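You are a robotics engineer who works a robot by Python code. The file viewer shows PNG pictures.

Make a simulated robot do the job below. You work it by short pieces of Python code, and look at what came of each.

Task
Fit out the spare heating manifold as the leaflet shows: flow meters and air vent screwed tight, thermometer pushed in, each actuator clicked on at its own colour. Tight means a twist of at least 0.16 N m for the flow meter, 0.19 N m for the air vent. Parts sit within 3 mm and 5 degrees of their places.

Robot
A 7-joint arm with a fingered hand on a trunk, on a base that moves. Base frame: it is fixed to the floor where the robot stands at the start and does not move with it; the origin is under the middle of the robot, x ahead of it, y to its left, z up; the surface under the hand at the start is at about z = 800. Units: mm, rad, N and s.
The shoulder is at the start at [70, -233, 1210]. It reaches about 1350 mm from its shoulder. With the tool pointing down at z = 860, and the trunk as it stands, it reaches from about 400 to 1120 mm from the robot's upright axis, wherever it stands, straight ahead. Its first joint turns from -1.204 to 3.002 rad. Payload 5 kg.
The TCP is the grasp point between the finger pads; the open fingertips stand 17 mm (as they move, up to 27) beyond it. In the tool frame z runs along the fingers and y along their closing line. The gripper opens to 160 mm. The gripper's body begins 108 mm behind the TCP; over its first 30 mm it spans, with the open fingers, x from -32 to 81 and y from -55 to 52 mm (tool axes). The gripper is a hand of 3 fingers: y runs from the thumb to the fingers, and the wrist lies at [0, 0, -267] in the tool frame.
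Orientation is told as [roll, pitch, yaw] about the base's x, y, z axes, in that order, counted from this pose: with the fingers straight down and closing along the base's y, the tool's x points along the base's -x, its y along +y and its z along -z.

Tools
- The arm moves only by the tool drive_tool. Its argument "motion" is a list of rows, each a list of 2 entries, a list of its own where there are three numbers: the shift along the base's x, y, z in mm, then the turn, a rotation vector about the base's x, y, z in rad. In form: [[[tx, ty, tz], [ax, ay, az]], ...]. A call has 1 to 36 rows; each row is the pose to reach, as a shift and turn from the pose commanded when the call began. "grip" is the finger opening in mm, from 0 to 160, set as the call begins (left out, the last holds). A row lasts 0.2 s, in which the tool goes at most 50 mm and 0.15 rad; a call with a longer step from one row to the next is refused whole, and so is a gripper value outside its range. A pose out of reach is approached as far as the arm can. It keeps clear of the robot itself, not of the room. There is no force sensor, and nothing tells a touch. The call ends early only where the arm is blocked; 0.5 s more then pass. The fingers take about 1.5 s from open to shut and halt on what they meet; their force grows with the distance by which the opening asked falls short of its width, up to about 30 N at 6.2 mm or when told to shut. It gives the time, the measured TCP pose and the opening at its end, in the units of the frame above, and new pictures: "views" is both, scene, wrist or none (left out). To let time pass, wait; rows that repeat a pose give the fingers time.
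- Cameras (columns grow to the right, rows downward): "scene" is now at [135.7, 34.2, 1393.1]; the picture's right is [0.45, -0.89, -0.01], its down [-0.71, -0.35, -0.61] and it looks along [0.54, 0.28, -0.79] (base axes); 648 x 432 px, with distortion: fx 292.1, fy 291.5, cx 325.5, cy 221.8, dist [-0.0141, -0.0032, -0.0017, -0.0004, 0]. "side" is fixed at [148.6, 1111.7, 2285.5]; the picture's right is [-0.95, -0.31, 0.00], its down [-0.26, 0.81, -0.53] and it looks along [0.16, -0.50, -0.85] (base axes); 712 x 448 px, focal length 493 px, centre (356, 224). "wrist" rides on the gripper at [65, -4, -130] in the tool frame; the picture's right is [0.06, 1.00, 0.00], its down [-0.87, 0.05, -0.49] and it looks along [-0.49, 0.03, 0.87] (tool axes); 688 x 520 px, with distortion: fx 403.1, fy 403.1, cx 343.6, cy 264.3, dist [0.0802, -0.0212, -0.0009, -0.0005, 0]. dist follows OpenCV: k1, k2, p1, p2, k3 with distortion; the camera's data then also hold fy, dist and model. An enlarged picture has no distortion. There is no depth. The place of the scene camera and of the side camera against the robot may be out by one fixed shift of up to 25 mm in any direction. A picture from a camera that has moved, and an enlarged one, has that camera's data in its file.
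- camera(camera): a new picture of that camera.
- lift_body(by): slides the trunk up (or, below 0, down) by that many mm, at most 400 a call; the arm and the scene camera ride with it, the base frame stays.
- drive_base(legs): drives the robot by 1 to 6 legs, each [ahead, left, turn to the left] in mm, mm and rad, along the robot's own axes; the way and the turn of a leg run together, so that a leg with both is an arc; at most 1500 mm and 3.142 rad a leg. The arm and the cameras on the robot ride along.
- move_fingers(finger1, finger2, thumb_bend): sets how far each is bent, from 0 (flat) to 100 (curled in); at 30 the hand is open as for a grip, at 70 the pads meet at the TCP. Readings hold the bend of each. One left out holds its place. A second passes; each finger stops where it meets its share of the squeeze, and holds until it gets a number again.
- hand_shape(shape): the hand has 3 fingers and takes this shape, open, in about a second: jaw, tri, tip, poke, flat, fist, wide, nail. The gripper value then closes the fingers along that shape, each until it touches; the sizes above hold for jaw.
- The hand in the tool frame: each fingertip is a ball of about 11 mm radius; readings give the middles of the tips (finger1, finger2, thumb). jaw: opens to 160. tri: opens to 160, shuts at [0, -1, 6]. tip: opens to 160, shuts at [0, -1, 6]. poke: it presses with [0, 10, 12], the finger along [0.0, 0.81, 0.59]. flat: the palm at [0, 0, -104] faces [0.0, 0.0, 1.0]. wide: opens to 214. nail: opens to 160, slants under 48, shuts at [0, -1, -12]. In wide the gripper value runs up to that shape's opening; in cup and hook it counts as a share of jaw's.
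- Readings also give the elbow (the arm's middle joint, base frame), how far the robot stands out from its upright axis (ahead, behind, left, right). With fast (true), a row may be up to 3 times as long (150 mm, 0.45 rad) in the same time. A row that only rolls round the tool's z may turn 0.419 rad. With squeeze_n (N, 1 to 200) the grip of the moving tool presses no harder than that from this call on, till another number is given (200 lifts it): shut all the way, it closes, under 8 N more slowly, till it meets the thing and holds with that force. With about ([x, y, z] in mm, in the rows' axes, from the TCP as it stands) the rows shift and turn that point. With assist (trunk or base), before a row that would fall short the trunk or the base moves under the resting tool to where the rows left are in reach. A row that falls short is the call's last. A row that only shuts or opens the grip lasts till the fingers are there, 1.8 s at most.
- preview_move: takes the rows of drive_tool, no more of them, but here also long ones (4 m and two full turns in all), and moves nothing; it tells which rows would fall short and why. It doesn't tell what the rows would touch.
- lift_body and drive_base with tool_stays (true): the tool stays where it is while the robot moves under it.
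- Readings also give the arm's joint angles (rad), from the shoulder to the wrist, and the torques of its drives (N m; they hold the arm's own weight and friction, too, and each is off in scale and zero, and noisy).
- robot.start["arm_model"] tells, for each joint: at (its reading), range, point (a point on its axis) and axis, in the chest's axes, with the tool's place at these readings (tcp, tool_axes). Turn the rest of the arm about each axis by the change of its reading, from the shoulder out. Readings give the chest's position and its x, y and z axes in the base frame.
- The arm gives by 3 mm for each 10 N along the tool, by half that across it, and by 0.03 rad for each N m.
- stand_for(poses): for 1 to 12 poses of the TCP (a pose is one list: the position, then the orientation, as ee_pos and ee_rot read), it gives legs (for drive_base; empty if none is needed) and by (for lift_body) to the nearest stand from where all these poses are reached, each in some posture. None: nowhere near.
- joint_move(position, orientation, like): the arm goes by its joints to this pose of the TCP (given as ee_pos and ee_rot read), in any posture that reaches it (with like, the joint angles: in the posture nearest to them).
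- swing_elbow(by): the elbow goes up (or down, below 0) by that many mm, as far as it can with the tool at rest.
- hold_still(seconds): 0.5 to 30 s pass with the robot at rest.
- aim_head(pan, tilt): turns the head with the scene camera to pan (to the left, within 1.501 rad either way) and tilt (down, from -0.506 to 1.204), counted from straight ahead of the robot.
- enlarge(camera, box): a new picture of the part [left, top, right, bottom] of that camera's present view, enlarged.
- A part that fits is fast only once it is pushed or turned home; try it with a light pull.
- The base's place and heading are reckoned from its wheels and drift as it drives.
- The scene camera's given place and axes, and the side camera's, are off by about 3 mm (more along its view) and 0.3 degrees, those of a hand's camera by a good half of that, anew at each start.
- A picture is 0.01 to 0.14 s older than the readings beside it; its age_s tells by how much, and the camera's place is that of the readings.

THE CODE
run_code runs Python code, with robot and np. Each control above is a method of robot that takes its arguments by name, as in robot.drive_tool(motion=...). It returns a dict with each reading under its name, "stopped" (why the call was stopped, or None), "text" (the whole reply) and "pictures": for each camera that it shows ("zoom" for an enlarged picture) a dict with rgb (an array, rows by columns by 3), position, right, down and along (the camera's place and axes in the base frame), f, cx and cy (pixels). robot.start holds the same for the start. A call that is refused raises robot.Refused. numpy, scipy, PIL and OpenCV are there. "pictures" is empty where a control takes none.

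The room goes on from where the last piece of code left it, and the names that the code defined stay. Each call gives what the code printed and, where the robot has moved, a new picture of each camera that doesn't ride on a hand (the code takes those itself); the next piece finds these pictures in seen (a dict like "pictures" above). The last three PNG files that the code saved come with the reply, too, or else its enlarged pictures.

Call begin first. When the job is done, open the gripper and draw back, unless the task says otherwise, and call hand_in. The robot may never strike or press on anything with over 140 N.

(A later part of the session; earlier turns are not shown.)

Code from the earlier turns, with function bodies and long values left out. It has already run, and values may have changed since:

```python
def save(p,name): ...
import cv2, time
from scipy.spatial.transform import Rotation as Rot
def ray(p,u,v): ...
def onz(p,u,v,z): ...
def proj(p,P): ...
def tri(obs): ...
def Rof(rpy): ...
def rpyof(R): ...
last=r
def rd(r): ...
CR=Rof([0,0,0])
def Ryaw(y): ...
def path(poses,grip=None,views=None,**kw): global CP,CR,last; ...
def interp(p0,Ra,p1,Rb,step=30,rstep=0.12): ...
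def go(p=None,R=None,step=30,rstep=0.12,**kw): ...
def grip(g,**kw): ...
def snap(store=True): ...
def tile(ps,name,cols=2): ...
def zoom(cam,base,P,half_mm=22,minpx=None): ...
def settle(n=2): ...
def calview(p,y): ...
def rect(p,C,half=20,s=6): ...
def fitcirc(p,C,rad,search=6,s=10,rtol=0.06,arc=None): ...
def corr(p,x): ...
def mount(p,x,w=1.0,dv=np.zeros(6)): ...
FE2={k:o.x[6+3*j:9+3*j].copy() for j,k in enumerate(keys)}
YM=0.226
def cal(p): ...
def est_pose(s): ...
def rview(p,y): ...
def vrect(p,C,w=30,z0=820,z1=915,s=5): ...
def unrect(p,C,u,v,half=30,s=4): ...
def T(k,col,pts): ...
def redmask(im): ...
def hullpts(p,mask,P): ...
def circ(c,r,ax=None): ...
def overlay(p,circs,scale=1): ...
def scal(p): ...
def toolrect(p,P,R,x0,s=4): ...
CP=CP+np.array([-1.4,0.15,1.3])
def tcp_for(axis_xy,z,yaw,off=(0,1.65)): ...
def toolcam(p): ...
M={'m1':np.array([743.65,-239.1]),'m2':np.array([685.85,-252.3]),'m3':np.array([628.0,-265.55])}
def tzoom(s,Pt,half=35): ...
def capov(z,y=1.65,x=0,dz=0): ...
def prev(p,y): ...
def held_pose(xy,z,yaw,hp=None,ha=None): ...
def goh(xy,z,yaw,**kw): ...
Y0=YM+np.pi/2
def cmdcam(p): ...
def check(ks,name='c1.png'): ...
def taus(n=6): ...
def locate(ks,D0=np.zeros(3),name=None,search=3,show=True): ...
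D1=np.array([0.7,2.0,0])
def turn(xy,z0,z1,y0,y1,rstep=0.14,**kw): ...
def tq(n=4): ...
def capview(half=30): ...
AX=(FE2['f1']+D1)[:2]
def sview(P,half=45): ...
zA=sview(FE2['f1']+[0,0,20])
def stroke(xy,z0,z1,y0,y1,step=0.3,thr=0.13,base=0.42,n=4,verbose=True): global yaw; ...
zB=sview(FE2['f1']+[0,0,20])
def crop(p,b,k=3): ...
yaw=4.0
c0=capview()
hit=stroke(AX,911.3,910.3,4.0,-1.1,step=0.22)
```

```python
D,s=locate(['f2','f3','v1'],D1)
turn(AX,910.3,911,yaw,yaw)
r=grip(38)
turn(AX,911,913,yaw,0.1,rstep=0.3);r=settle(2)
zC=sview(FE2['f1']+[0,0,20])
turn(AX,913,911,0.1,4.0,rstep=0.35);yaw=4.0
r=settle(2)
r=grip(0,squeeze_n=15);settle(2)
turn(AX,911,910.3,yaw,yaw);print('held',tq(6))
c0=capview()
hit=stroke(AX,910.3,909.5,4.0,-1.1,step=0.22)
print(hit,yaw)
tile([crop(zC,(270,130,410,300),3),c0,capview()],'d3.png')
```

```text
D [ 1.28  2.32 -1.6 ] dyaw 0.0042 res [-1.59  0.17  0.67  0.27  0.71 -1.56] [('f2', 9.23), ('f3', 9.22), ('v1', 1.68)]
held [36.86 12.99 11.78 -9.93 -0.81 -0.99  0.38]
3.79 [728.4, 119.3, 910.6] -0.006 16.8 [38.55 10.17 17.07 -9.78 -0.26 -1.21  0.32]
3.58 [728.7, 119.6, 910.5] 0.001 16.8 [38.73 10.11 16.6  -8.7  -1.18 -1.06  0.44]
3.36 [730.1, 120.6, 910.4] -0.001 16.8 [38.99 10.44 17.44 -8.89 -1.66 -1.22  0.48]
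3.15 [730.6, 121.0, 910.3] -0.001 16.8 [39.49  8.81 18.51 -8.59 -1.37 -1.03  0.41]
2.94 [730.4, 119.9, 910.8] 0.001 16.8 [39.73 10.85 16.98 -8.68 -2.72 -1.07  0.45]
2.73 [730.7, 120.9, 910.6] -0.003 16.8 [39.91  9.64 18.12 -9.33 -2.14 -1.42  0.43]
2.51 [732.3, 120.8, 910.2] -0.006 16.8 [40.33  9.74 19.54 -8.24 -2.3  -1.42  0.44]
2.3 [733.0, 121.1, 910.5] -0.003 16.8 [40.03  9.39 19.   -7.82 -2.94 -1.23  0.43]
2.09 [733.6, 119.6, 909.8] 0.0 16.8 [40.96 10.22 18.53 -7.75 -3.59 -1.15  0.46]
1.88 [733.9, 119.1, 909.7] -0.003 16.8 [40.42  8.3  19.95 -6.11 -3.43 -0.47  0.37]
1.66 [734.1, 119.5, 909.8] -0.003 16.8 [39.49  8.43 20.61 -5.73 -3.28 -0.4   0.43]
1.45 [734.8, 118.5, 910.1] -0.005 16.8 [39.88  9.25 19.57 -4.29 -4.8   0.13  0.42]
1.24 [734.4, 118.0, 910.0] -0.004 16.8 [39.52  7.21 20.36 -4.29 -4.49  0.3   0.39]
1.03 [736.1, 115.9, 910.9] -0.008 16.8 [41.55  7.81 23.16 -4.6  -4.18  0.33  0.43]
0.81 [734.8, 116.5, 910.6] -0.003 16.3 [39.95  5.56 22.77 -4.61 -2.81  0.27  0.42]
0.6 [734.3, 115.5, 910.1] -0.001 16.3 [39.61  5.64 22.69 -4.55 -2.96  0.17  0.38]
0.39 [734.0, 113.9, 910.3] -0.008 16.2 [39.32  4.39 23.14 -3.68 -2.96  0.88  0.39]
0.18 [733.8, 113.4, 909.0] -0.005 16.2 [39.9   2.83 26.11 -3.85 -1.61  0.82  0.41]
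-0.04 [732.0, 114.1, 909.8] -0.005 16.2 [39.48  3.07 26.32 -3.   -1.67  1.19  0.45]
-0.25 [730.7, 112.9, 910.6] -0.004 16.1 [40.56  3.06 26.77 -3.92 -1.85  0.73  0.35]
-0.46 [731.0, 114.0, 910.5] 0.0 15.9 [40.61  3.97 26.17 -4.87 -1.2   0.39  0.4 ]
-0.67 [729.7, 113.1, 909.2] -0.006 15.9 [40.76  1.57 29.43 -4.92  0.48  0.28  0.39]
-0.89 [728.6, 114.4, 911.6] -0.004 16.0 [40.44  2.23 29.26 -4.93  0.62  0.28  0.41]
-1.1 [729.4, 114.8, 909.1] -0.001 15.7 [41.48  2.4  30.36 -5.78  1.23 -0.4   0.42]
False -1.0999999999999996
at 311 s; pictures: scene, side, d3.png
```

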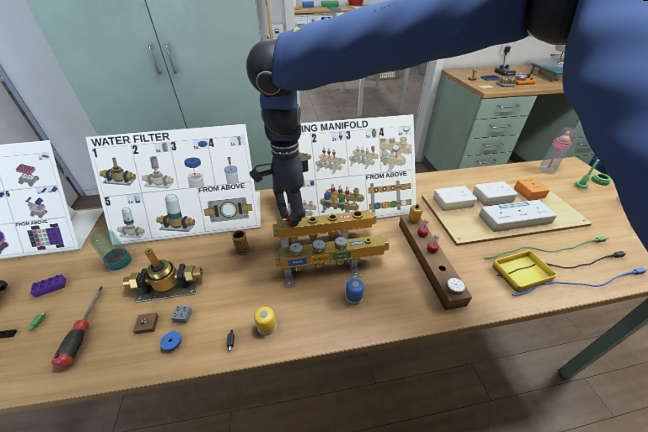

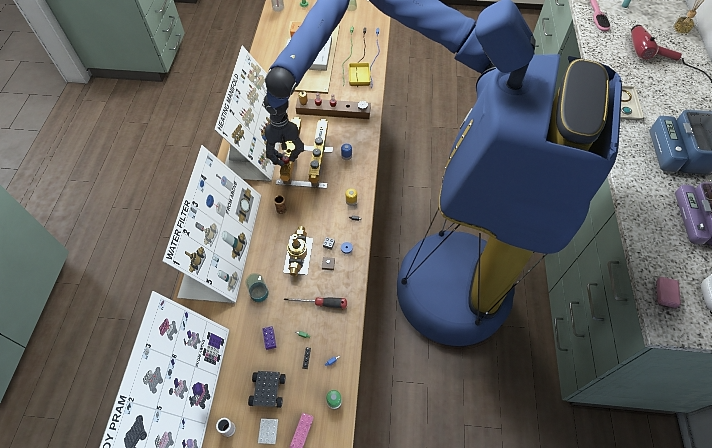

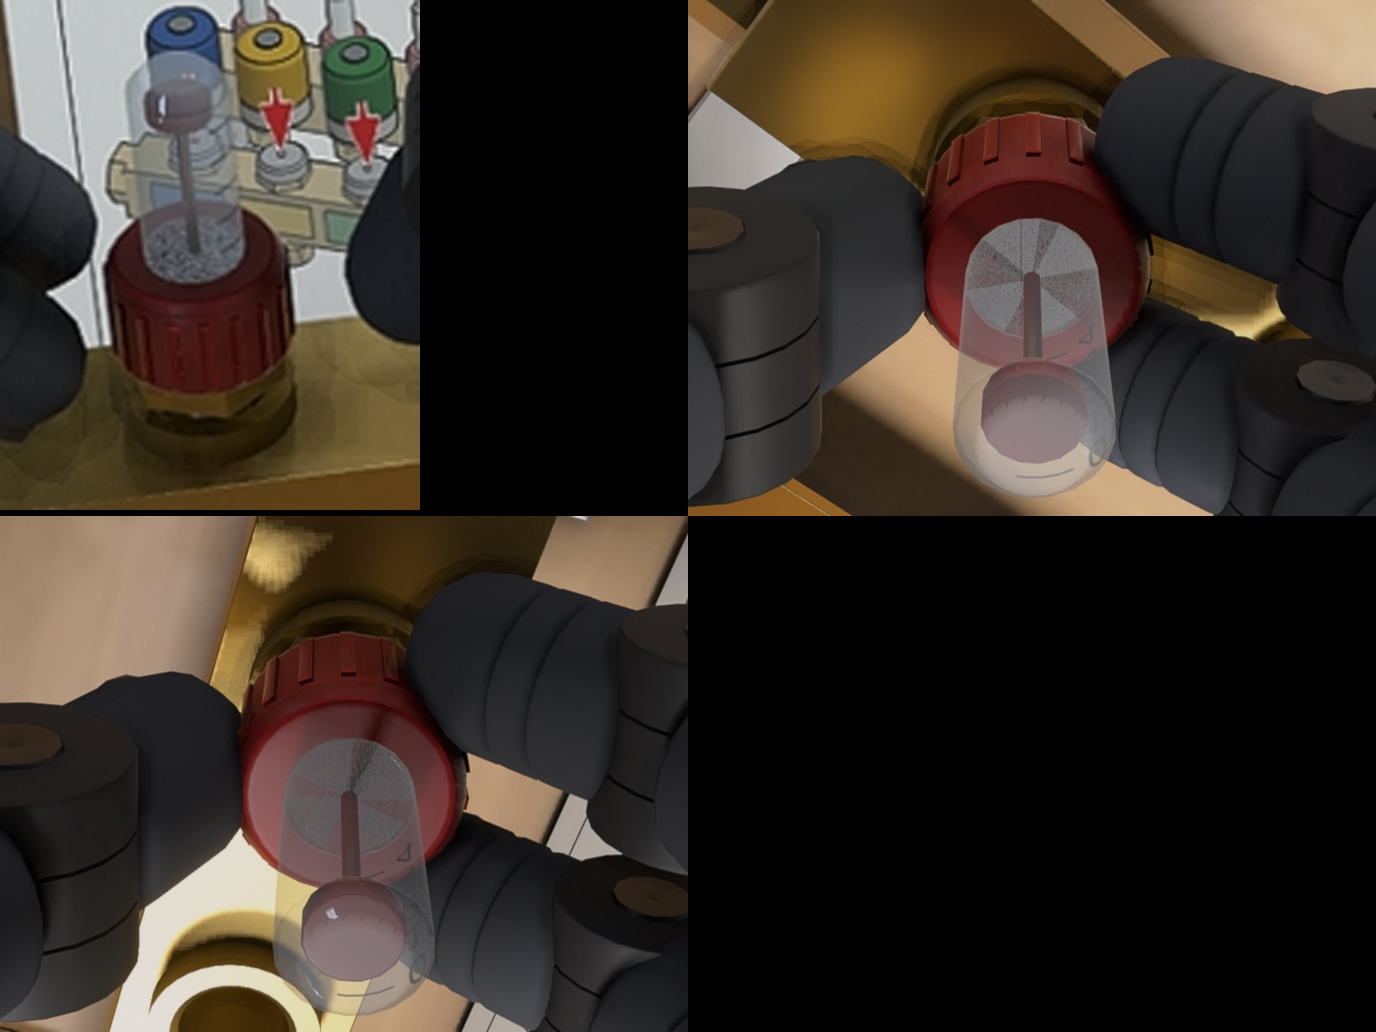

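```python
D,s=locate(['f2','f3','v1'],D1)
turn(AX,909.5,910.3,yaw,yaw)
r=grip(38);settle(2)
D,s=locate(['f2','f3','v1'],D1)
turn(AX,910.3,913,yaw,0.1,rstep=0.3);r=settle(2)
zD=sview(FE2['f1']+[0,0,20])
D,s=locate(['f3','f2'],D1)
turn(AX,913,913,0.1,Y0,rstep=0.3);r=settle(2);yaw=Y0
D,s=locate(['f2','v1','v2'],D1)
print(r['text'])
tile([crop(z,(270,130,410,300),2.4) for z in (zA,zB,zC,zD)],'d4.png',4)
```

```text
D [ 0.22  2.82 -1.53] dyaw 0.0047 res [-0.79  0.96  0.56 -0.27  0.28 -1.55] [('f2', 9.23), ('f3', 9.23), ('v1', 1.7)]
  D [ 0.18  1.89 -2.38] dyaw 0.0032 res [-0.83  1.27  0.64 -0.37  0.2  -1.62] [('f2', 9.2), ('f3', 9.2), ('v1', 1.58)]
  D [ 0.69  1.68 -2.06] dyaw 0.007 res [-0.08 -0.45  0.08  0.46] [('f3', 9.23), ('f2', 9.01)]
  D [ 0.96  2.33 -1.62] dyaw 0.0065 res [ 0.24 -0.07 -0.56  1.72  0.02 -1.01] [('f2', 9.21), ('v1', 1.65), ('v2', 1.72)]
t: 317.5
ee_pos: [733.8, 118.1, 914.7]
ee_rot: [0.002, 0.001, 1.794]
finger_gap: 38.3
shape: jaw
bend: [61.0, 61.0, 61.0]
fingertips: [[14.6, 29.1, 6.6], [-15.2, 29.5, 5.9], [0.5, -31.1, 4.9]]
joint angles: [2.147, 0.028, -2.239, 1.716, -0.855, 0.482, -0.126]
joint torques: [38.24, 9.07, 20.36, -7.7, -0.43, -0.37, 0.38]
elbow: [556.0, -220.4, 1497.7]
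joints allow a turn about the tool's z of: [3.316, -2.967]
trunk travel left (down, up): [-600.0, 340.0]
robot x, y, heading: [-2.5, 2.1, 0.004]
stands out: [818.0, 280.0, 280.0, 322.0]
chest position: [5.0, -2.3, 1209.1]
chest axes: [[1.0, 0.0, -0.0048], [0.0, 1.0, 0.0014], [0.0048, -0.0014, 1.0]]
head pan, tilt: [0.051, 0.719]
at 318 s; pictures: scene, side, d4.png
```

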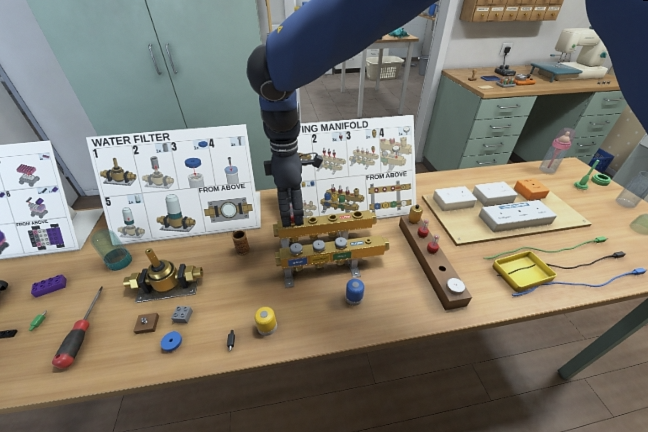

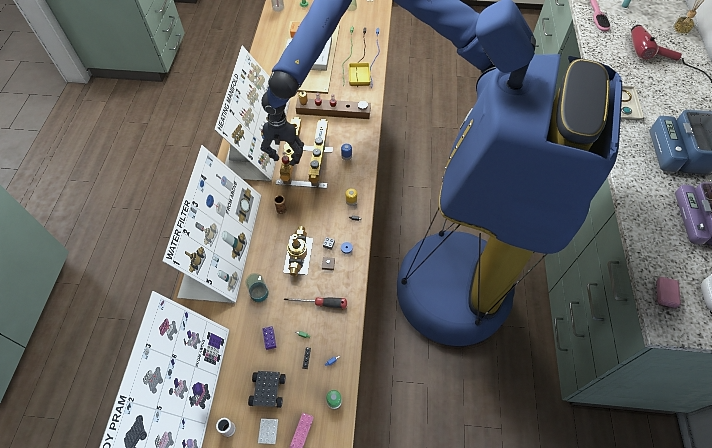

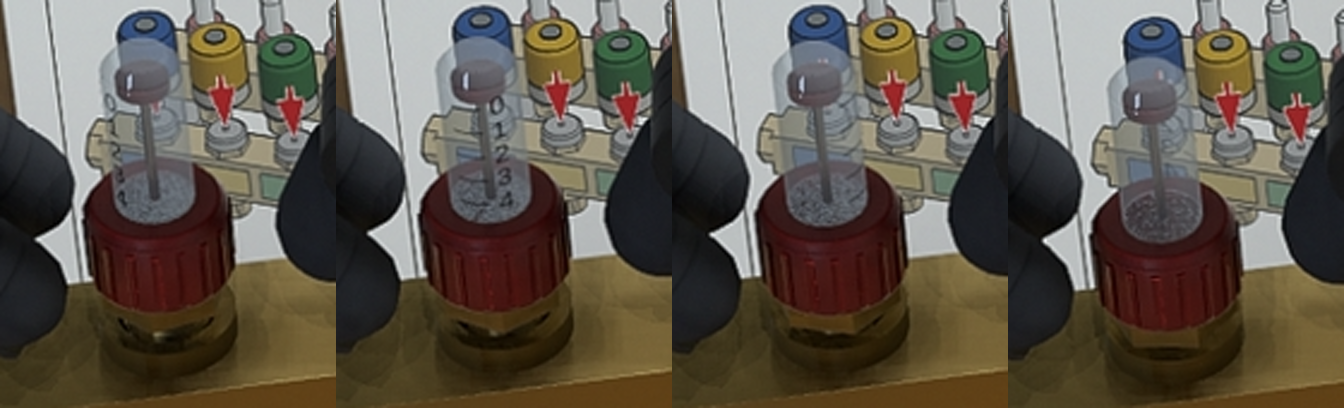

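```python
AX=(FE2['f1']+[0.7,2.0,0])[:2]
turn(AX,913,910,Y0,3.6,rstep=0.3);yaw=3.6
r=settle(2)
r=grip(0,squeeze_n=15);settle(2)
print('held',tq(6))
c0=capview()
hit=stroke(AX,910,909.3,3.6,-1.1,step=0.15)
print(hit,yaw)
tile([c0,capview()],'d5.png')
```

```text
held [38.7   9.08 19.49 -7.95 -0.88 -0.4   0.45]
3.45 [730.2, 120.4, 909.8] -0.005 15.8 [38.65  9.81 17.15 -8.92 -1.6  -1.04  0.4 ]
3.31 [730.5, 120.6, 909.9] -0.003 15.5 [38.76  9.89 18.03 -7.1  -2.12 -0.24  0.43]
3.16 [730.1, 121.3, 910.6] -0.001 15.2 [40.06  9.1  20.15 -7.33 -1.97 -0.3   0.45]
3.01 [730.2, 120.7, 910.4] -0.007 15.2 [39.67  8.46 18.88 -7.76 -2.4  -0.58  0.47]
2.87 [730.6, 120.6, 910.5] -0.003 14.8 [40.38  8.64 20.74 -7.1  -2.2  -0.11  0.47]
2.72 [732.6, 119.7, 911.0] -0.009 14.9 [40.53  9.01 20.09 -6.78 -2.74 -0.11  0.41]
2.57 [733.1, 119.6, 911.0] -0.006 14.9 [41.01 10.03 19.47 -6.77 -3.55 -0.52  0.45]
2.42 [732.8, 119.8, 910.2] -0.005 14.9 [40.43  7.84 21.91 -6.39 -2.5  -0.28  0.38]
2.28 [733.3, 119.7, 910.0] -0.002 15.0 [40.16  6.77 22.05 -6.59 -2.   -0.12  0.41]
2.13 [733.9, 118.8, 910.6] -0.001 15.0 [40.03  7.59 21.51 -6.28 -2.4  -0.21  0.46]
1.98 [733.3, 118.4, 910.3] -0.007 15.0 [40.44  7.61 22.29 -5.3  -3.41  0.37  0.42]
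1.84 [733.7, 118.0, 910.1] -0.0 15.1 [40.17  7.94 21.05 -5.54 -3.29 -0.19  0.45]
1.69 [734.0, 117.9, 911.4] -0.008 15.0 [40.73  7.56 22.53 -4.59 -3.53  0.33  0.45]
1.54 [734.2, 117.5, 911.4] -0.009 15.0 [41.    6.   24.14 -5.07 -2.65  0.26  0.4 ]
1.4 [734.9, 117.0, 909.7] -0.003 15.0 [41.    4.91 25.19 -4.3  -2.24  0.46  0.44]
1.25 [735.7, 116.8, 910.7] -0.003 15.1 [39.81  5.61 24.18 -5.   -2.34  0.18  0.46]
1.1 [735.6, 116.3, 910.7] -0.005 15.1 [40.64  3.79 25.99 -4.8  -1.51  0.13  0.45]
0.96 [735.3, 115.7, 911.1] -0.003 15.0 [40.73  5.07 26.02 -4.67 -1.97  0.5   0.42]
0.81 [735.1, 115.2, 911.0] 0.001 15.0 [40.73  4.57 25.55 -4.83 -2.03  0.42  0.42]
0.66 [733.7, 113.7, 909.9] -0.001 15.0 [41.17  4.54 26.66 -4.99 -1.7   0.27  0.42]
0.52 [733.2, 113.4, 909.8] -0.011 15.1 [40.73  3.11 27.4  -4.47 -1.03  0.52  0.36]
0.37 [733.5, 114.5, 910.8] -0.007 15.1 [39.23  2.69 25.49 -4.42 -0.94  0.49  0.49]
0.22 [733.0, 114.2, 910.8] -0.005 15.8 [40.89  2.81 27.26 -4.85 -0.98  0.36  0.45]
0.07 [731.6, 114.0, 910.6] -0.007 15.9 [40.32  3.04 27.16 -3.96 -1.36  0.35  0.45]
-0.07 [731.4, 113.8, 909.6] -0.01 16.2 [40.3   2.44 28.06 -4.58 -0.09  0.57  0.43]
-0.22 [731.0, 113.8, 909.9] -0.004 15.0 [40.65  2.45 27.88 -5.67  0.22 -0.03  0.38]
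-0.37 [730.1, 113.1, 910.3] -0.007 15.3 [40.88  2.46 29.45 -4.5   0.63  0.18  0.48]
-0.51 [729.7, 115.3, 910.5] -0.008 16.1 [40.61  1.41 30.5  -5.71  1.24  0.16  0.38]
-0.66 [729.5, 115.0, 910.5] -0.009 16.3 [40.8   2.39 28.62 -4.29  0.32  0.52  0.47]
-0.81 [729.6, 116.1, 910.5] -0.009 15.1 [41.65  2.58 30.23 -6.39  0.81 -0.34  0.4 ]
-0.95 [729.2, 116.3, 910.6] -0.006 14.9 [41.76  4.29 27.83 -5.89 -0.41 -0.45  0.38]
-1.1 [728.9, 116.1, 911.6] -0.003 14.9 [41.64  2.19 29.14 -5.39  0.3  -0.33  0.47]
False -1.1
at 388 s; pictures: scene, side, d5.png
```

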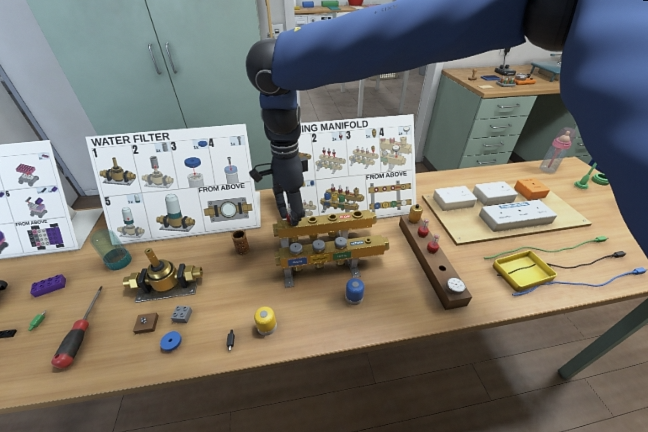

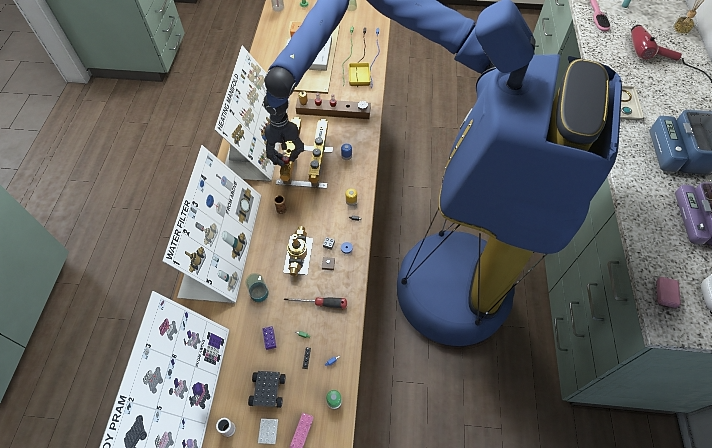

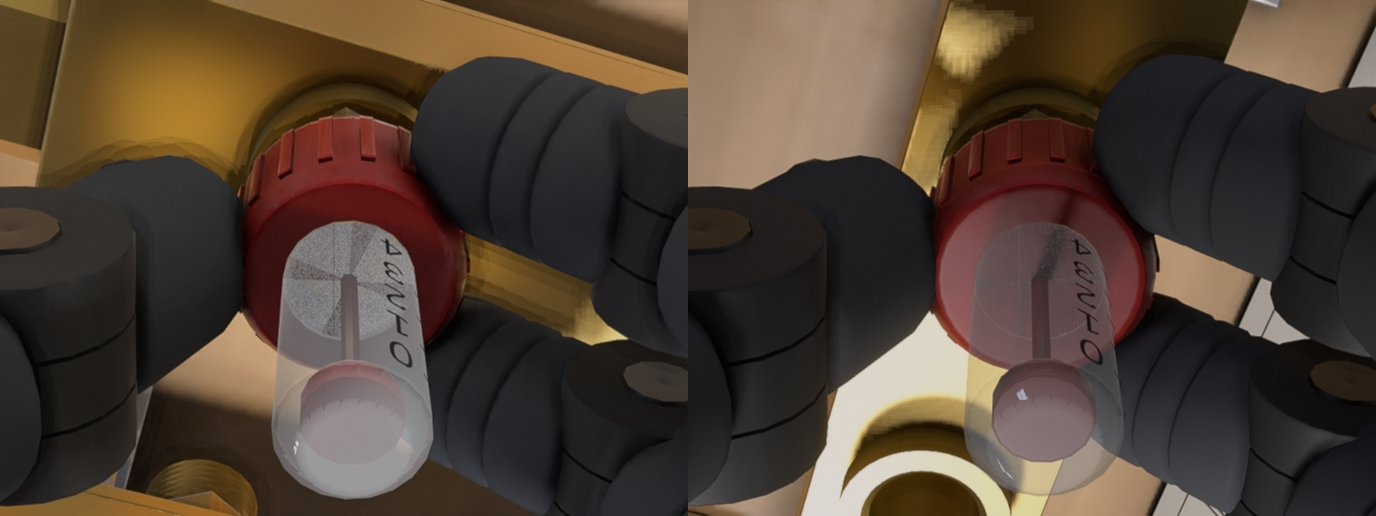

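```python
r=grip(38);settle(2)
turn(AX,909.3,913,yaw,0.1,rstep=0.3);r=settle(2);yaw=0.1
zE=sview(FE2['f1']+[0,0,20])
def zr(z): 
    return (255*(crop(z,(270,130,410,300),3)/255.)**0.7).astype(np.uint8)
tile([zr(z) for z in (zC,zD,zE)],'d6.png',3)
```

```text
at 392 s; pictures: scene, side, d6.png
```

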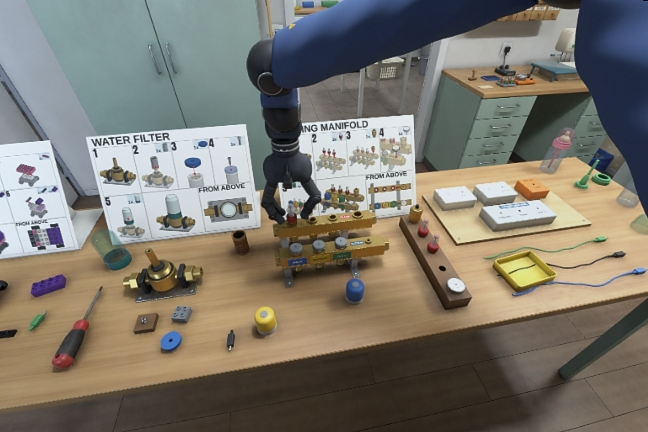

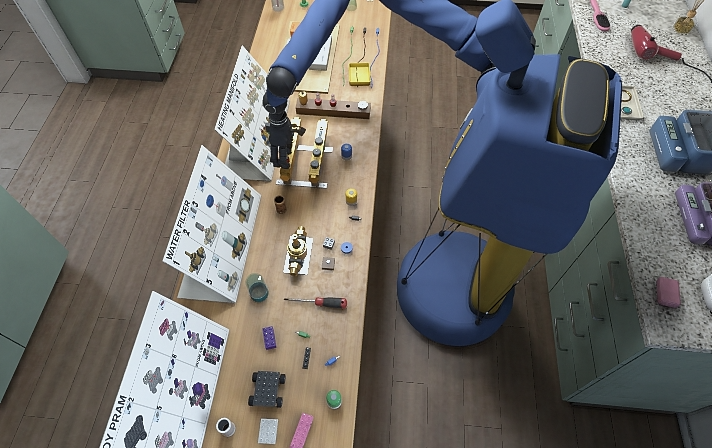

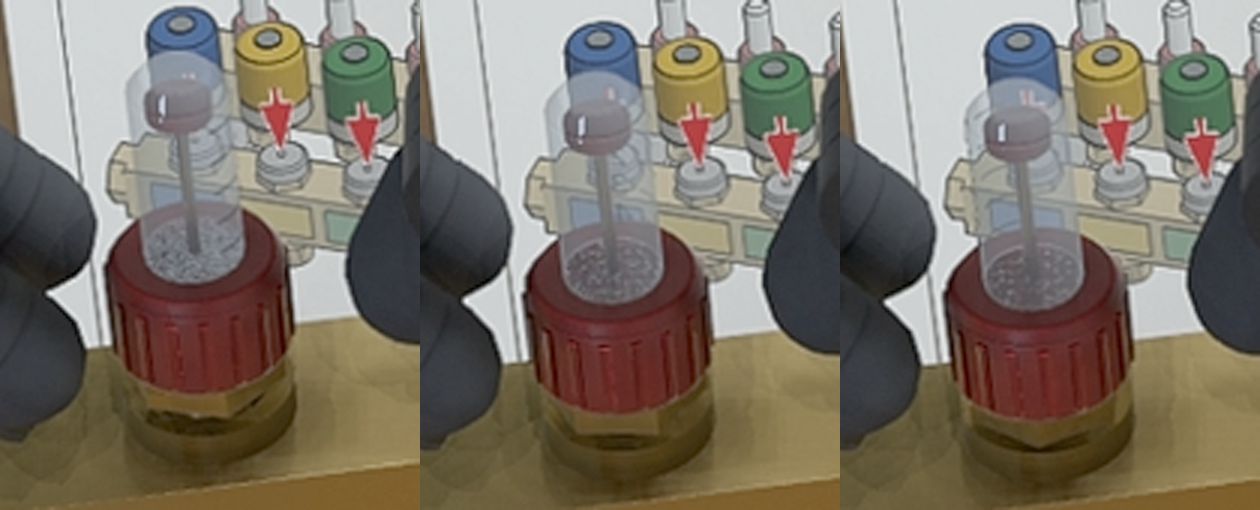

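```python
turn(AX,913,908.5,yaw,3.6,rstep=0.3);yaw=3.6
r=settle(2)
r=grip(0,squeeze_n=15);settle(2)
print('held',tq(6))
c0=capview()
hit=stroke(AX,908.5,907.8,3.6,-1.1,step=0.15)
print(hit,yaw)
tile([c0,capview()],'d7.png')
```

```text
held [38.84  9.23 20.36 -8.24 -0.16 -0.38  0.45]
3.45 [731.1, 120.3, 909.8] -0.004 14.4 [40.73  8.68 22.76 -8.46 -0.24 -0.21  0.46]
3.31 [731.5, 120.3, 909.8] -0.002 14.3 [41.58  8.64 23.41 -8.58 -0.22 -0.17  0.36]
3.16 [731.7, 120.1, 910.1] -0.004 14.3 [41.19  8.5  24.84 -8.21  0.1  -0.07  0.4 ]
3.01 [732.0, 120.0, 910.2] -0.01 14.3 [41.61  6.55 25.42 -7.03 -0.17  0.53  0.43]
2.87 [733.1, 119.6, 909.8] -0.011 14.3 [40.31  6.41 24.65 -6.63 -0.41  0.23  0.47]
2.72 [733.5, 119.5, 910.0] -0.009 13.9 [41.52  6.78 26.11 -6.83 -0.36  0.25  0.42]
2.57 [732.0, 120.6, 910.8] -0.011 13.9 [41.32  5.48 26.88 -6.12 -0.21  0.67  0.41]
2.42 [732.6, 120.4, 910.8] -0.011 13.9 [42.27  6.57 27.25 -7.33 -0.17 -0.33  0.38]
2.28 [733.8, 118.9, 909.7] -0.01 14.3 [42.52  4.98 27.37 -7.54  0.08 -0.2   0.42]
2.13 [734.0, 118.5, 909.7] -0.007 14.3 [42.61  5.41 27.63 -7.46 -0.15 -0.15  0.4 ]
1.98 [734.2, 118.6, 909.8] -0.004 14.2 [43.91  6.41 30.22 -7.14  0.21 -0.28  0.44]
1.84 [734.4, 118.1, 909.6] -0.007 14.3 [43.59  4.88 29.47 -7.3   0.11 -0.4   0.42]
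1.69 [734.5, 117.4, 910.0] -0.007 14.3 [43.28  4.87 29.97 -5.77  0.03  0.22  0.46]
1.54 [734.6, 117.0, 910.0] -0.002 14.3 [42.89  4.01 28.85 -6.85 -0.04 -0.18  0.49]
1.4 [732.9, 117.9, 910.1] -0.005 14.3 [44.82  5.24 31.98 -7.49  0.3  -0.58  0.63]
True 1.396875
at 433 s; pictures: scene, side, d7.png
```

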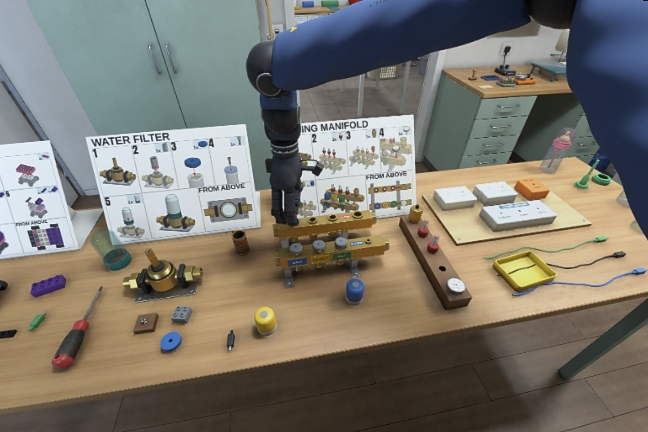

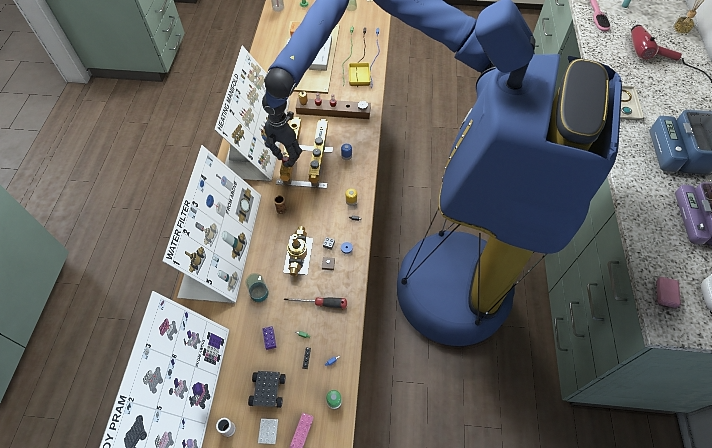

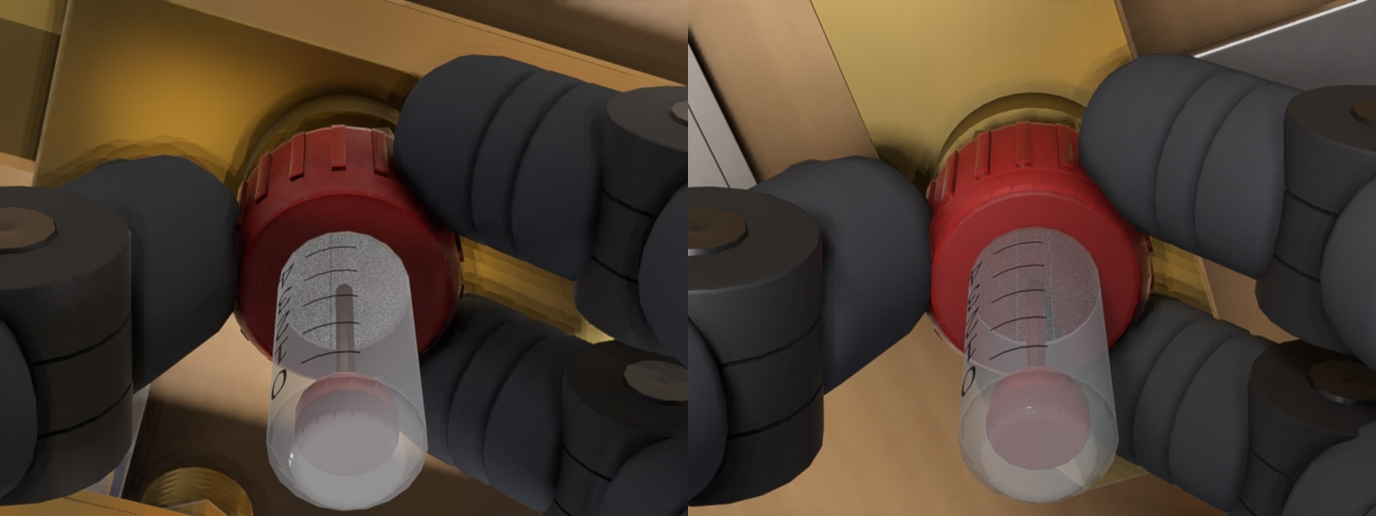

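```python
def tqh(n=12):
    return np.mean([robot.hold_still(seconds=0.5)['joint torques'] for _ in range(n)],0)
t=tqh();print(yaw,t)
ims=[capview()]
zc=CP[2]
for k in range(6):
    if t[6]-0.42>0.28: break
    turn(AX,zc,zc,yaw,yaw-0.03);yaw-=0.03
    t=tqh();print(round(yaw,3),last['ee_rot'],last['finger_gap'],t)
ims.append(capview())
tile(ims,'d8.png')
```

```text
1.396875 [44.72  5.12 31.62 -7.33  0.3  -0.6   0.63]
1.367 [0.002, -0.004, 1.365] 14.2 [43.2   4.89 29.63 -6.84 -0.05 -0.38  0.61]
1.337 [0.005, -0.004, 1.334] 14.2 [43.25  4.67 29.64 -6.6  -0.09 -0.35  0.62]
1.307 [0.005, 0.007, 1.305] 14.2 [43.06  5.36 29.06 -6.5  -0.49 -0.35  0.65]
1.277 [-0.003, 0.001, 1.279] 14.2 [43.42  5.11 29.84 -6.68 -0.24 -0.44  0.64]
1.247 [0.004, -0.001, 1.248] 14.5 [43.26  4.77 29.86 -6.9  -0.05 -0.41  0.66]
1.217 [0.003, 0.002, 1.221] 14.5 [43.02  4.2  29.83 -6.82 -0.01 -0.34  0.67]
at 478 s; pictures: scene, side, d8.png
```

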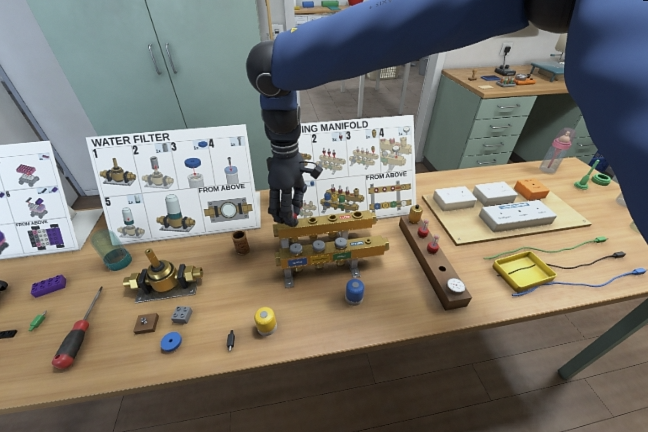

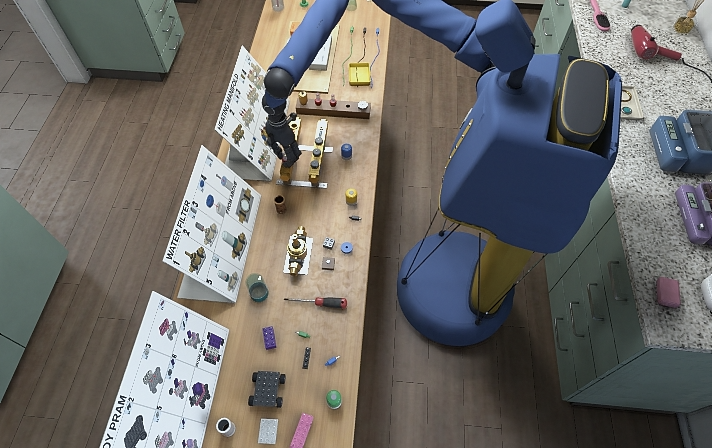

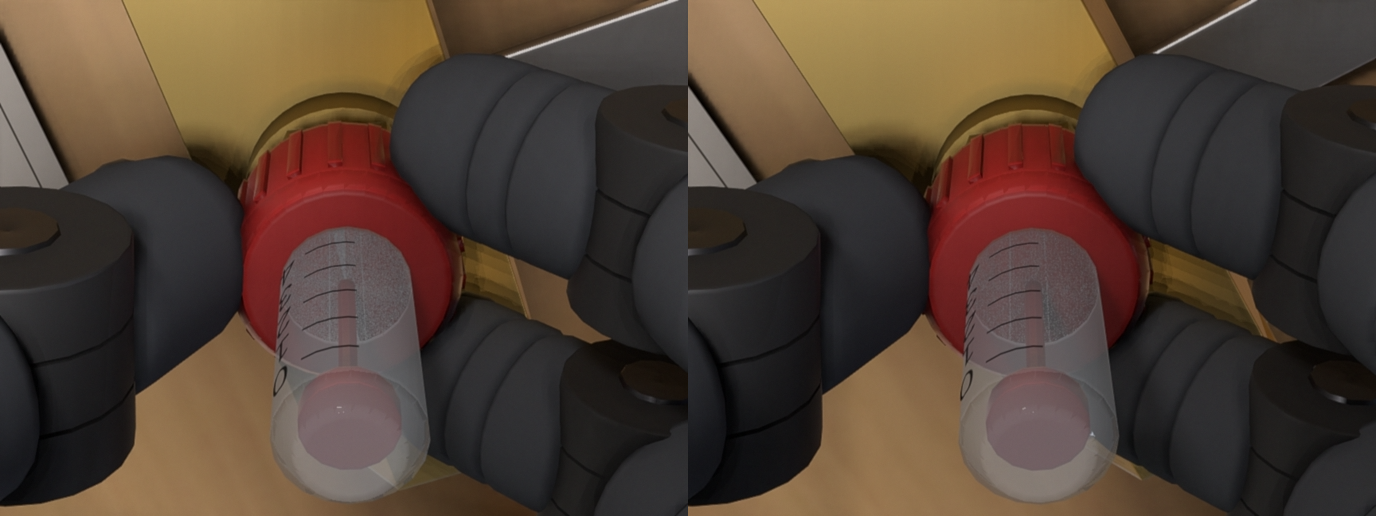

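```python
for k in range(3):
    turn(AX,zc,zc,yaw,yaw-0.04);yaw-=0.04
    t=tqh();print(round(yaw,3),last['ee_rot'],last['finger_gap'],t)
    if t[6]-0.42>0.29: break
c1=capview()
r=grip(38);settle(2);rd(last);print(CP)
print('free',tqh())
tile([c1,capview()],'d9.png')
```

```text
1.177 [0.0, -0.003, 1.176] 14.4 [43.29  4.51 30.21 -6.73  0.26 -0.55  0.67]
1.137 [0.001, 0.0, 1.141] 14.5 [43.28  3.48 30.83 -6.84  0.81 -0.49  0.64]
1.097 [0.003, 0.0, 1.096] 13.6 [42.3   2.05 30.99 -6.88  1.87 -0.68  0.67]
t 500.0 pos [734.3, 117.0, 910.5] rot [0.003, -0.003, 1.09] gap 38.7 stopped None
  tips [[15.4, 29.6, 6.9], [-14.8, 30.3, 5.5], [-0.1, -30.8, 5.8]] bend [60.0, 60.0, 60.0] q [1.934, 0.138, -1.941, 1.676, -1.216, 0.323, 0.44] tau [40.57, 3.86, 26.59, -6.17, -0.28, -0.39, 0.42]
[733.39 115.82 908.17]
free [40.34  4.2  26.03 -5.4  -0.3  -0.36  0.41]
at 506 s; pictures: scene, side, d9.png
```

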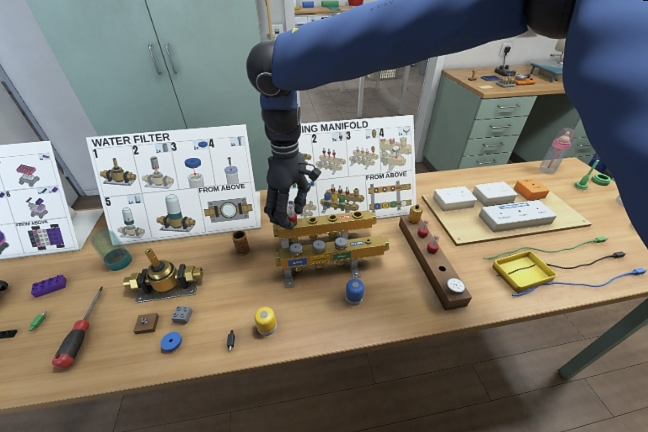

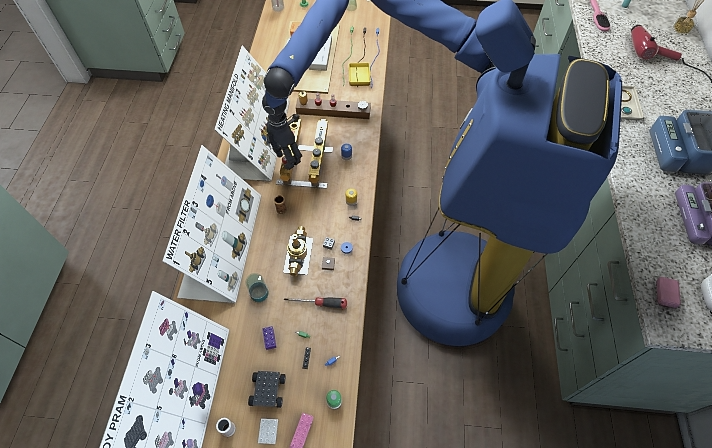

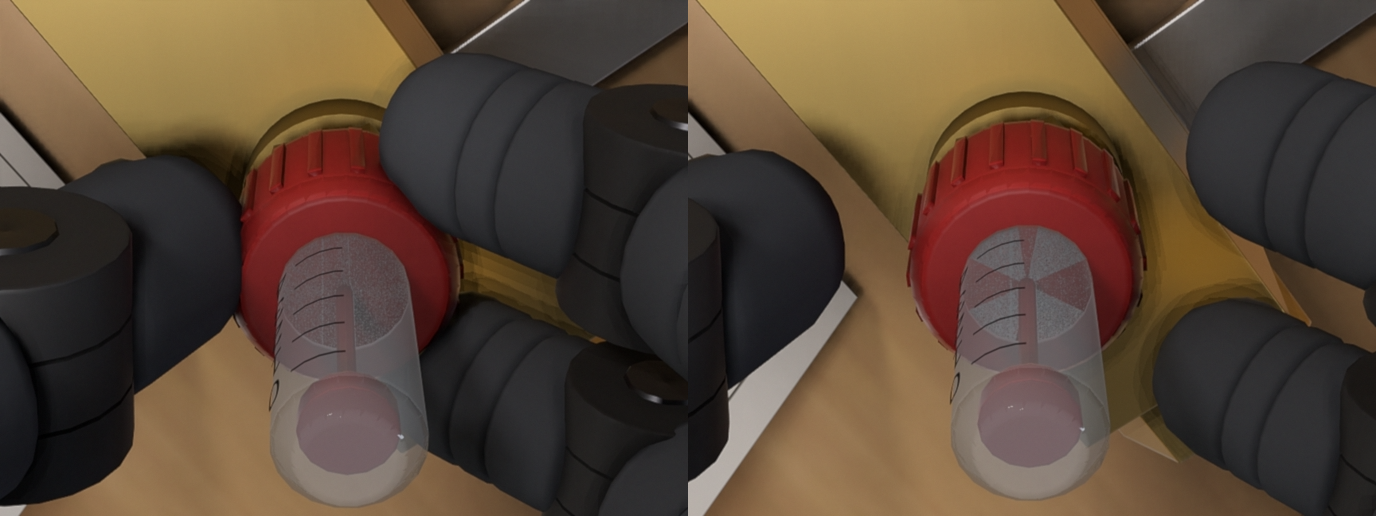

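```python
AX1=AX+np.array([-0.3,0.0])
turn(AX1,zc,zc-0.5,yaw,yaw+0.4);yaw+=0.4;zc-=0.5
grip(0,squeeze_n=19);settle(2)
print('held',tq(6));ims=[capview()]
for k in range(4):
    turn(AX1,zc,zc,yaw,yaw-0.06);yaw-=0.06
    t=tq(10);print(round(yaw,3),last['ee_rot'],last['finger_gap'],t)
ims.append(capview())
r=grip(38);settle(2)
go(CP+[0,0,75],step=15)
tile(ims,'e1.png')
def anchor(n=6,amp=6):
    global CP,CR
    p0=CP.copy();E=[];W=[]
    for k in range(n):
        a=2*np.pi*k/n
        go(p0+amp*np.array([np.cos(a),np.sin(a),0.5*(k%2)]));r=settle(2)
        E.append(np.array(r['ee_pos'])-CP);W.append(Rot.from_matrix(Rof(r['ee_rot'])@CR.T).as_rotvec())
    e=np.mean(E,0);w=np.mean(W,0);print('anchor',e,np.std(E,0),w*1000)
    CP=CP+e;CR=Rot.from_rotvec(w).as_matrix()@CR
anchor()
```

```text
held [40.58  4.74 25.98 -6.6  -0.21 -0.54  0.41]
1.437 [0.006, 0.0, 1.435] 17.3 [40.33  4.6  25.69 -5.9  -0.67 -0.22  0.44]
1.377 [0.006, -0.001, 1.38] 17.2 [41.42  4.21 27.58 -5.94 -0.29 -0.18  0.6 ]
1.317 [0.004, -0.005, 1.314] 16.3 [41.52  3.62 28.62 -6.45  0.63 -0.38  0.67]
1.257 [0.004, 0.003, 1.263] 16.3 [41.66  3.84 28.3  -6.36  0.15 -0.38  0.76]
anchor [0.85 0.19 2.36] [1.04 0.41 0.78] [-0.96  3.47 -7.88]
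at 536 s; pictures: scene, side, e1.png
```

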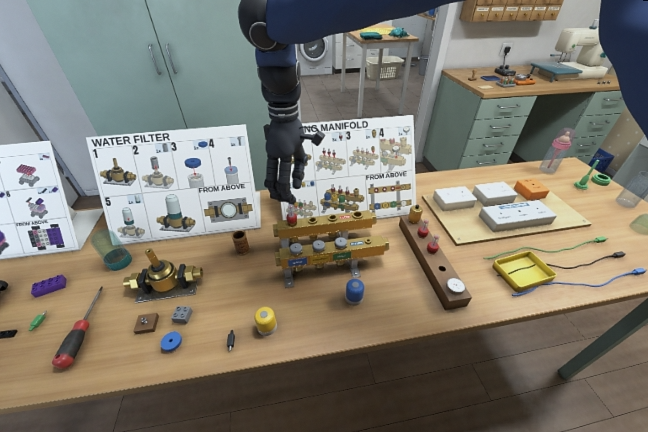

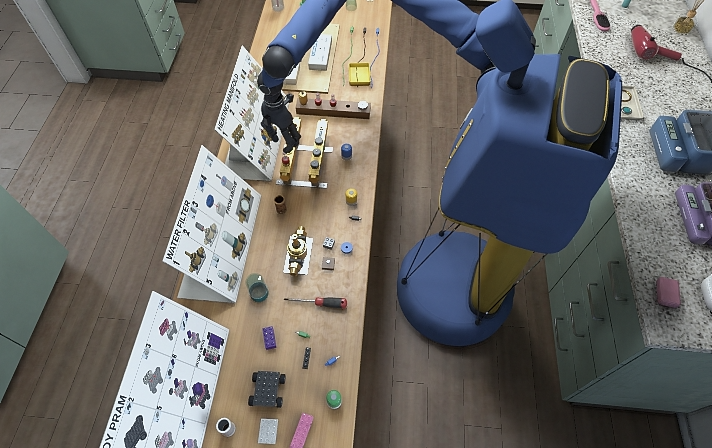

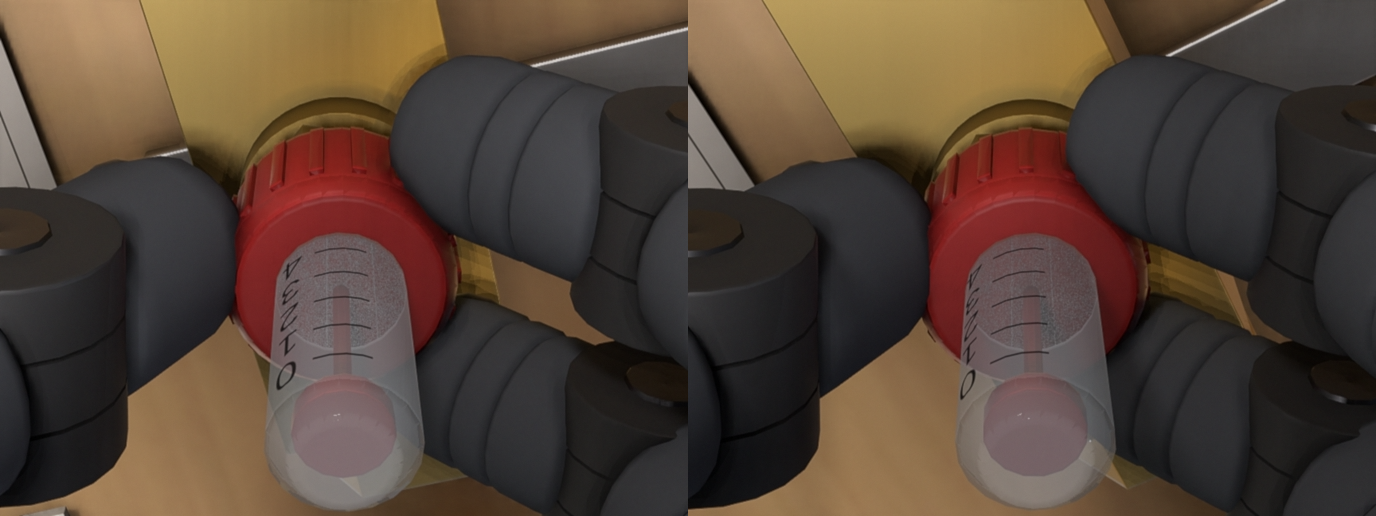

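```python
def capcentre(zt,guess=(0,3.0),rad=7.3,search=3.5,z=None):
    """centre of the glass foot in the tool frame, for a given tool z"""
    z=capview() if z is None else z
    P,rr,q,vis=fitcirc(z,np.array([guess[0],guess[1],zt]),rad,search=search)
    return P,rr,z,vis
HP=np.array([0,3.0,0.]);HA=np.array([0,0,1.])
go([700,0,1010],0.8)
goh(M['m2'],1000,YM)
goh(M['m2'],925,YM,grip=36);r=settle(3);rd(r);print(CP)
s=snap(False); z=cmdcam(zoom('wrist',cmdcam(s),[*M['m2'],870],35))
c=list(M['m2'])
tile([s,overlay(z,[circ(c+[846],13),circ(c+[861],13),circ(c+[891],5)])],'e2.png')
```

```text
t 540.7 pos [685.7, -255.5, 924.1] rot [0.0, -0.004, 0.23] gap 35.8 stopped None
  tips [[14.5, 28.0, 6.6], [-14.7, 29.0, 6.3], [-0.3, -29.9, 4.9]] bend [61.0, 61.0, 61.0] q [2.129, 0.74, -2.18, 2.04, -1.201, 0.257, 0.998] tau [34.3, -12.33, 25.84, -4.77, -0.54, -0.49, 0.36]
[ 686.52 -255.22  925.  ]
at 541 s; pictures: scene, side, e2.png
```

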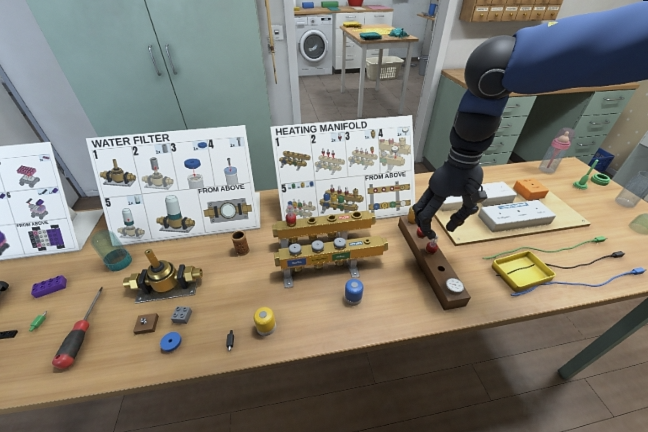

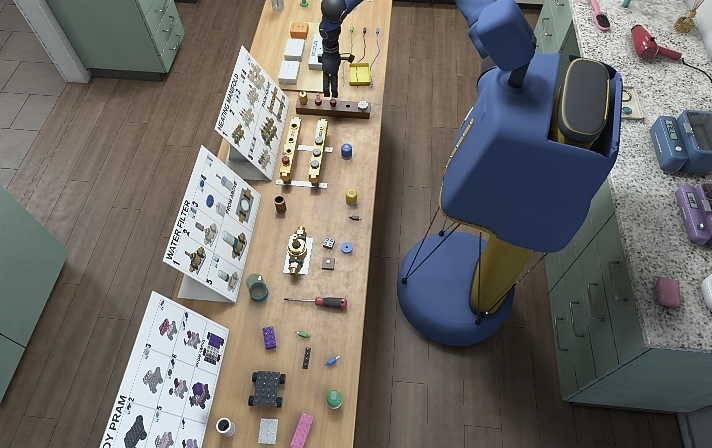

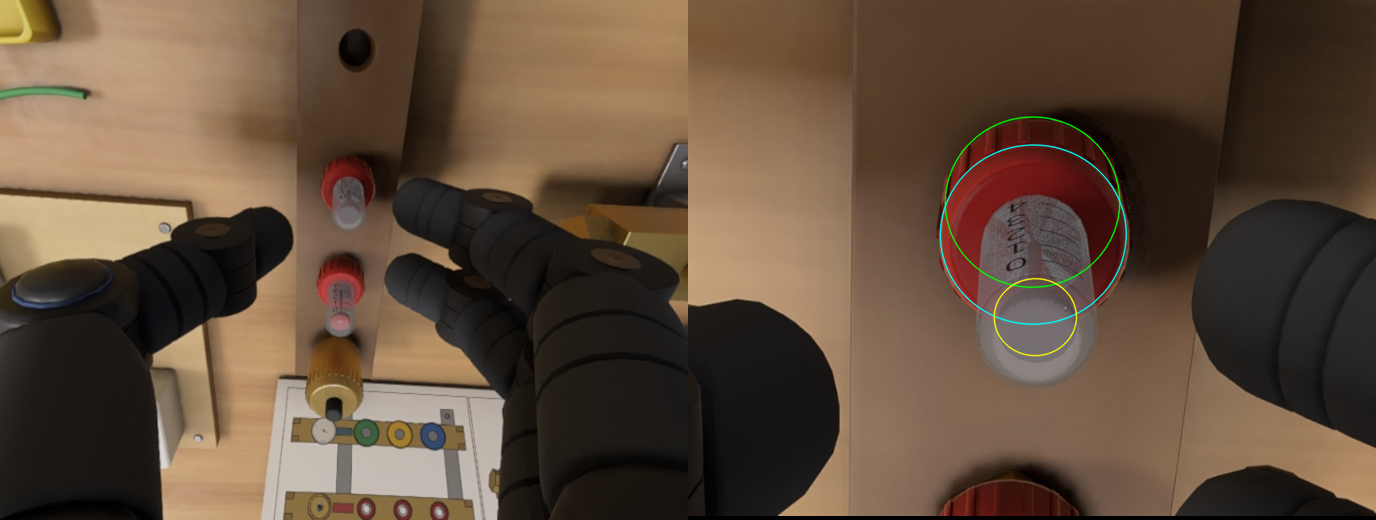

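```python
def pick_meter(xy,name):
    xy=np.array(xy,float)
    goh(xy,861.5,YM,step=12);r=settle(3);rd(r)
    P,rr,z1,vis=capcentre(-1.0);print('before',P,rr)
    d=CR@np.array([P[0]-0.0,P[1]-3.0,0]);print('shift',d)
    if np.linalg.norm(d)>0.3 and np.linalg.norm(d)<3.5:
        go(CP+[d[0],d[1],0]);settle(3)
        P,rr,z1,vis=capcentre(-1.0);print('after',P,rr)
    r=grip(0,squeeze_n=15);r=settle(3);rd(r)
    go(CP+[0,0,40],step=5);go(CP+[0,0,60],step=20);r=settle(2);rd(r)
    P,rr,z2,vis=capcentre(-1.0);print('held',P,rr)
    Pi,ri,q,vis2=fitcirc(z2,np.array([0,3,-29.5]),5.0,search=3);print('ind',Pi,ri)
    tile([capov(z1,3.0),capov(z2,3.0),np.hstack([vis,vis2])],name)
    return P,Pi
P,Pi=pick_meter(M['m2']+np.array([0.6,0.4]),'e3.png')
```

```text
t 542.9 pos [687.1, -254.6, 860.8] rot [0.0, -0.004, 0.23] gap 35.8 stopped None
  tips [[14.5, 28.0, 6.6], [-14.7, 29.0, 6.3], [-0.3, -29.9, 4.9]] bend [61.0, 61.0, 61.0] q [2.046, 0.731, -2.208, 2.032, -1.145, 0.171, 1.0] tau [34.08, -9.94, 24.78, -3.35, -0.45, -0.4, 0.53]
before [-0.36  2.37 -1.  ] 7.461619757206631
shift [ 0.49 -0.54 -0.  ]
after [ 0.27  3.46 -1.  ] 7.489363801648622
t 546.3 pos [686.8, -254.9, 859.7] rot [0.0, -0.004, 0.23] gap 17.9 stopped None
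  tips [[15.5, 18.6, 5.7], [-15.1, 18.6, 5.8], [0.2, -20.1, 4.7]] bend [66.0, 66.0, 66.0] q [2.046, 0.731, -2.208, 2.03, -1.145, 0.171, 0.997] tau [35.36, -11.67, 24.77, -4.08, -0.3, -0.34, 0.37]
t 549.9 pos [688.3, -255.5, 961.3] rot [0.0, -0.004, 0.23] gap 17.5 stopped None
  tips [[14.7, 18.9, 5.5], [-15.1, 18.6, 5.8], [0.2, -20.3, 4.6]] bend [66.0, 66.0, 66.0] q [2.182, 0.737, -2.164, 2.032, -1.234, 0.316, 0.99] tau [31.93, -13.61, 26.1, -5.46, -0.37, -0.3, 0.34]
held [-0.04  2.81 -1.  ] 7.49835067754997
ind [  1.54   2.82 -29.5 ] 4.832765017602842
at 550 s; pictures: scene, side, e3.png
```

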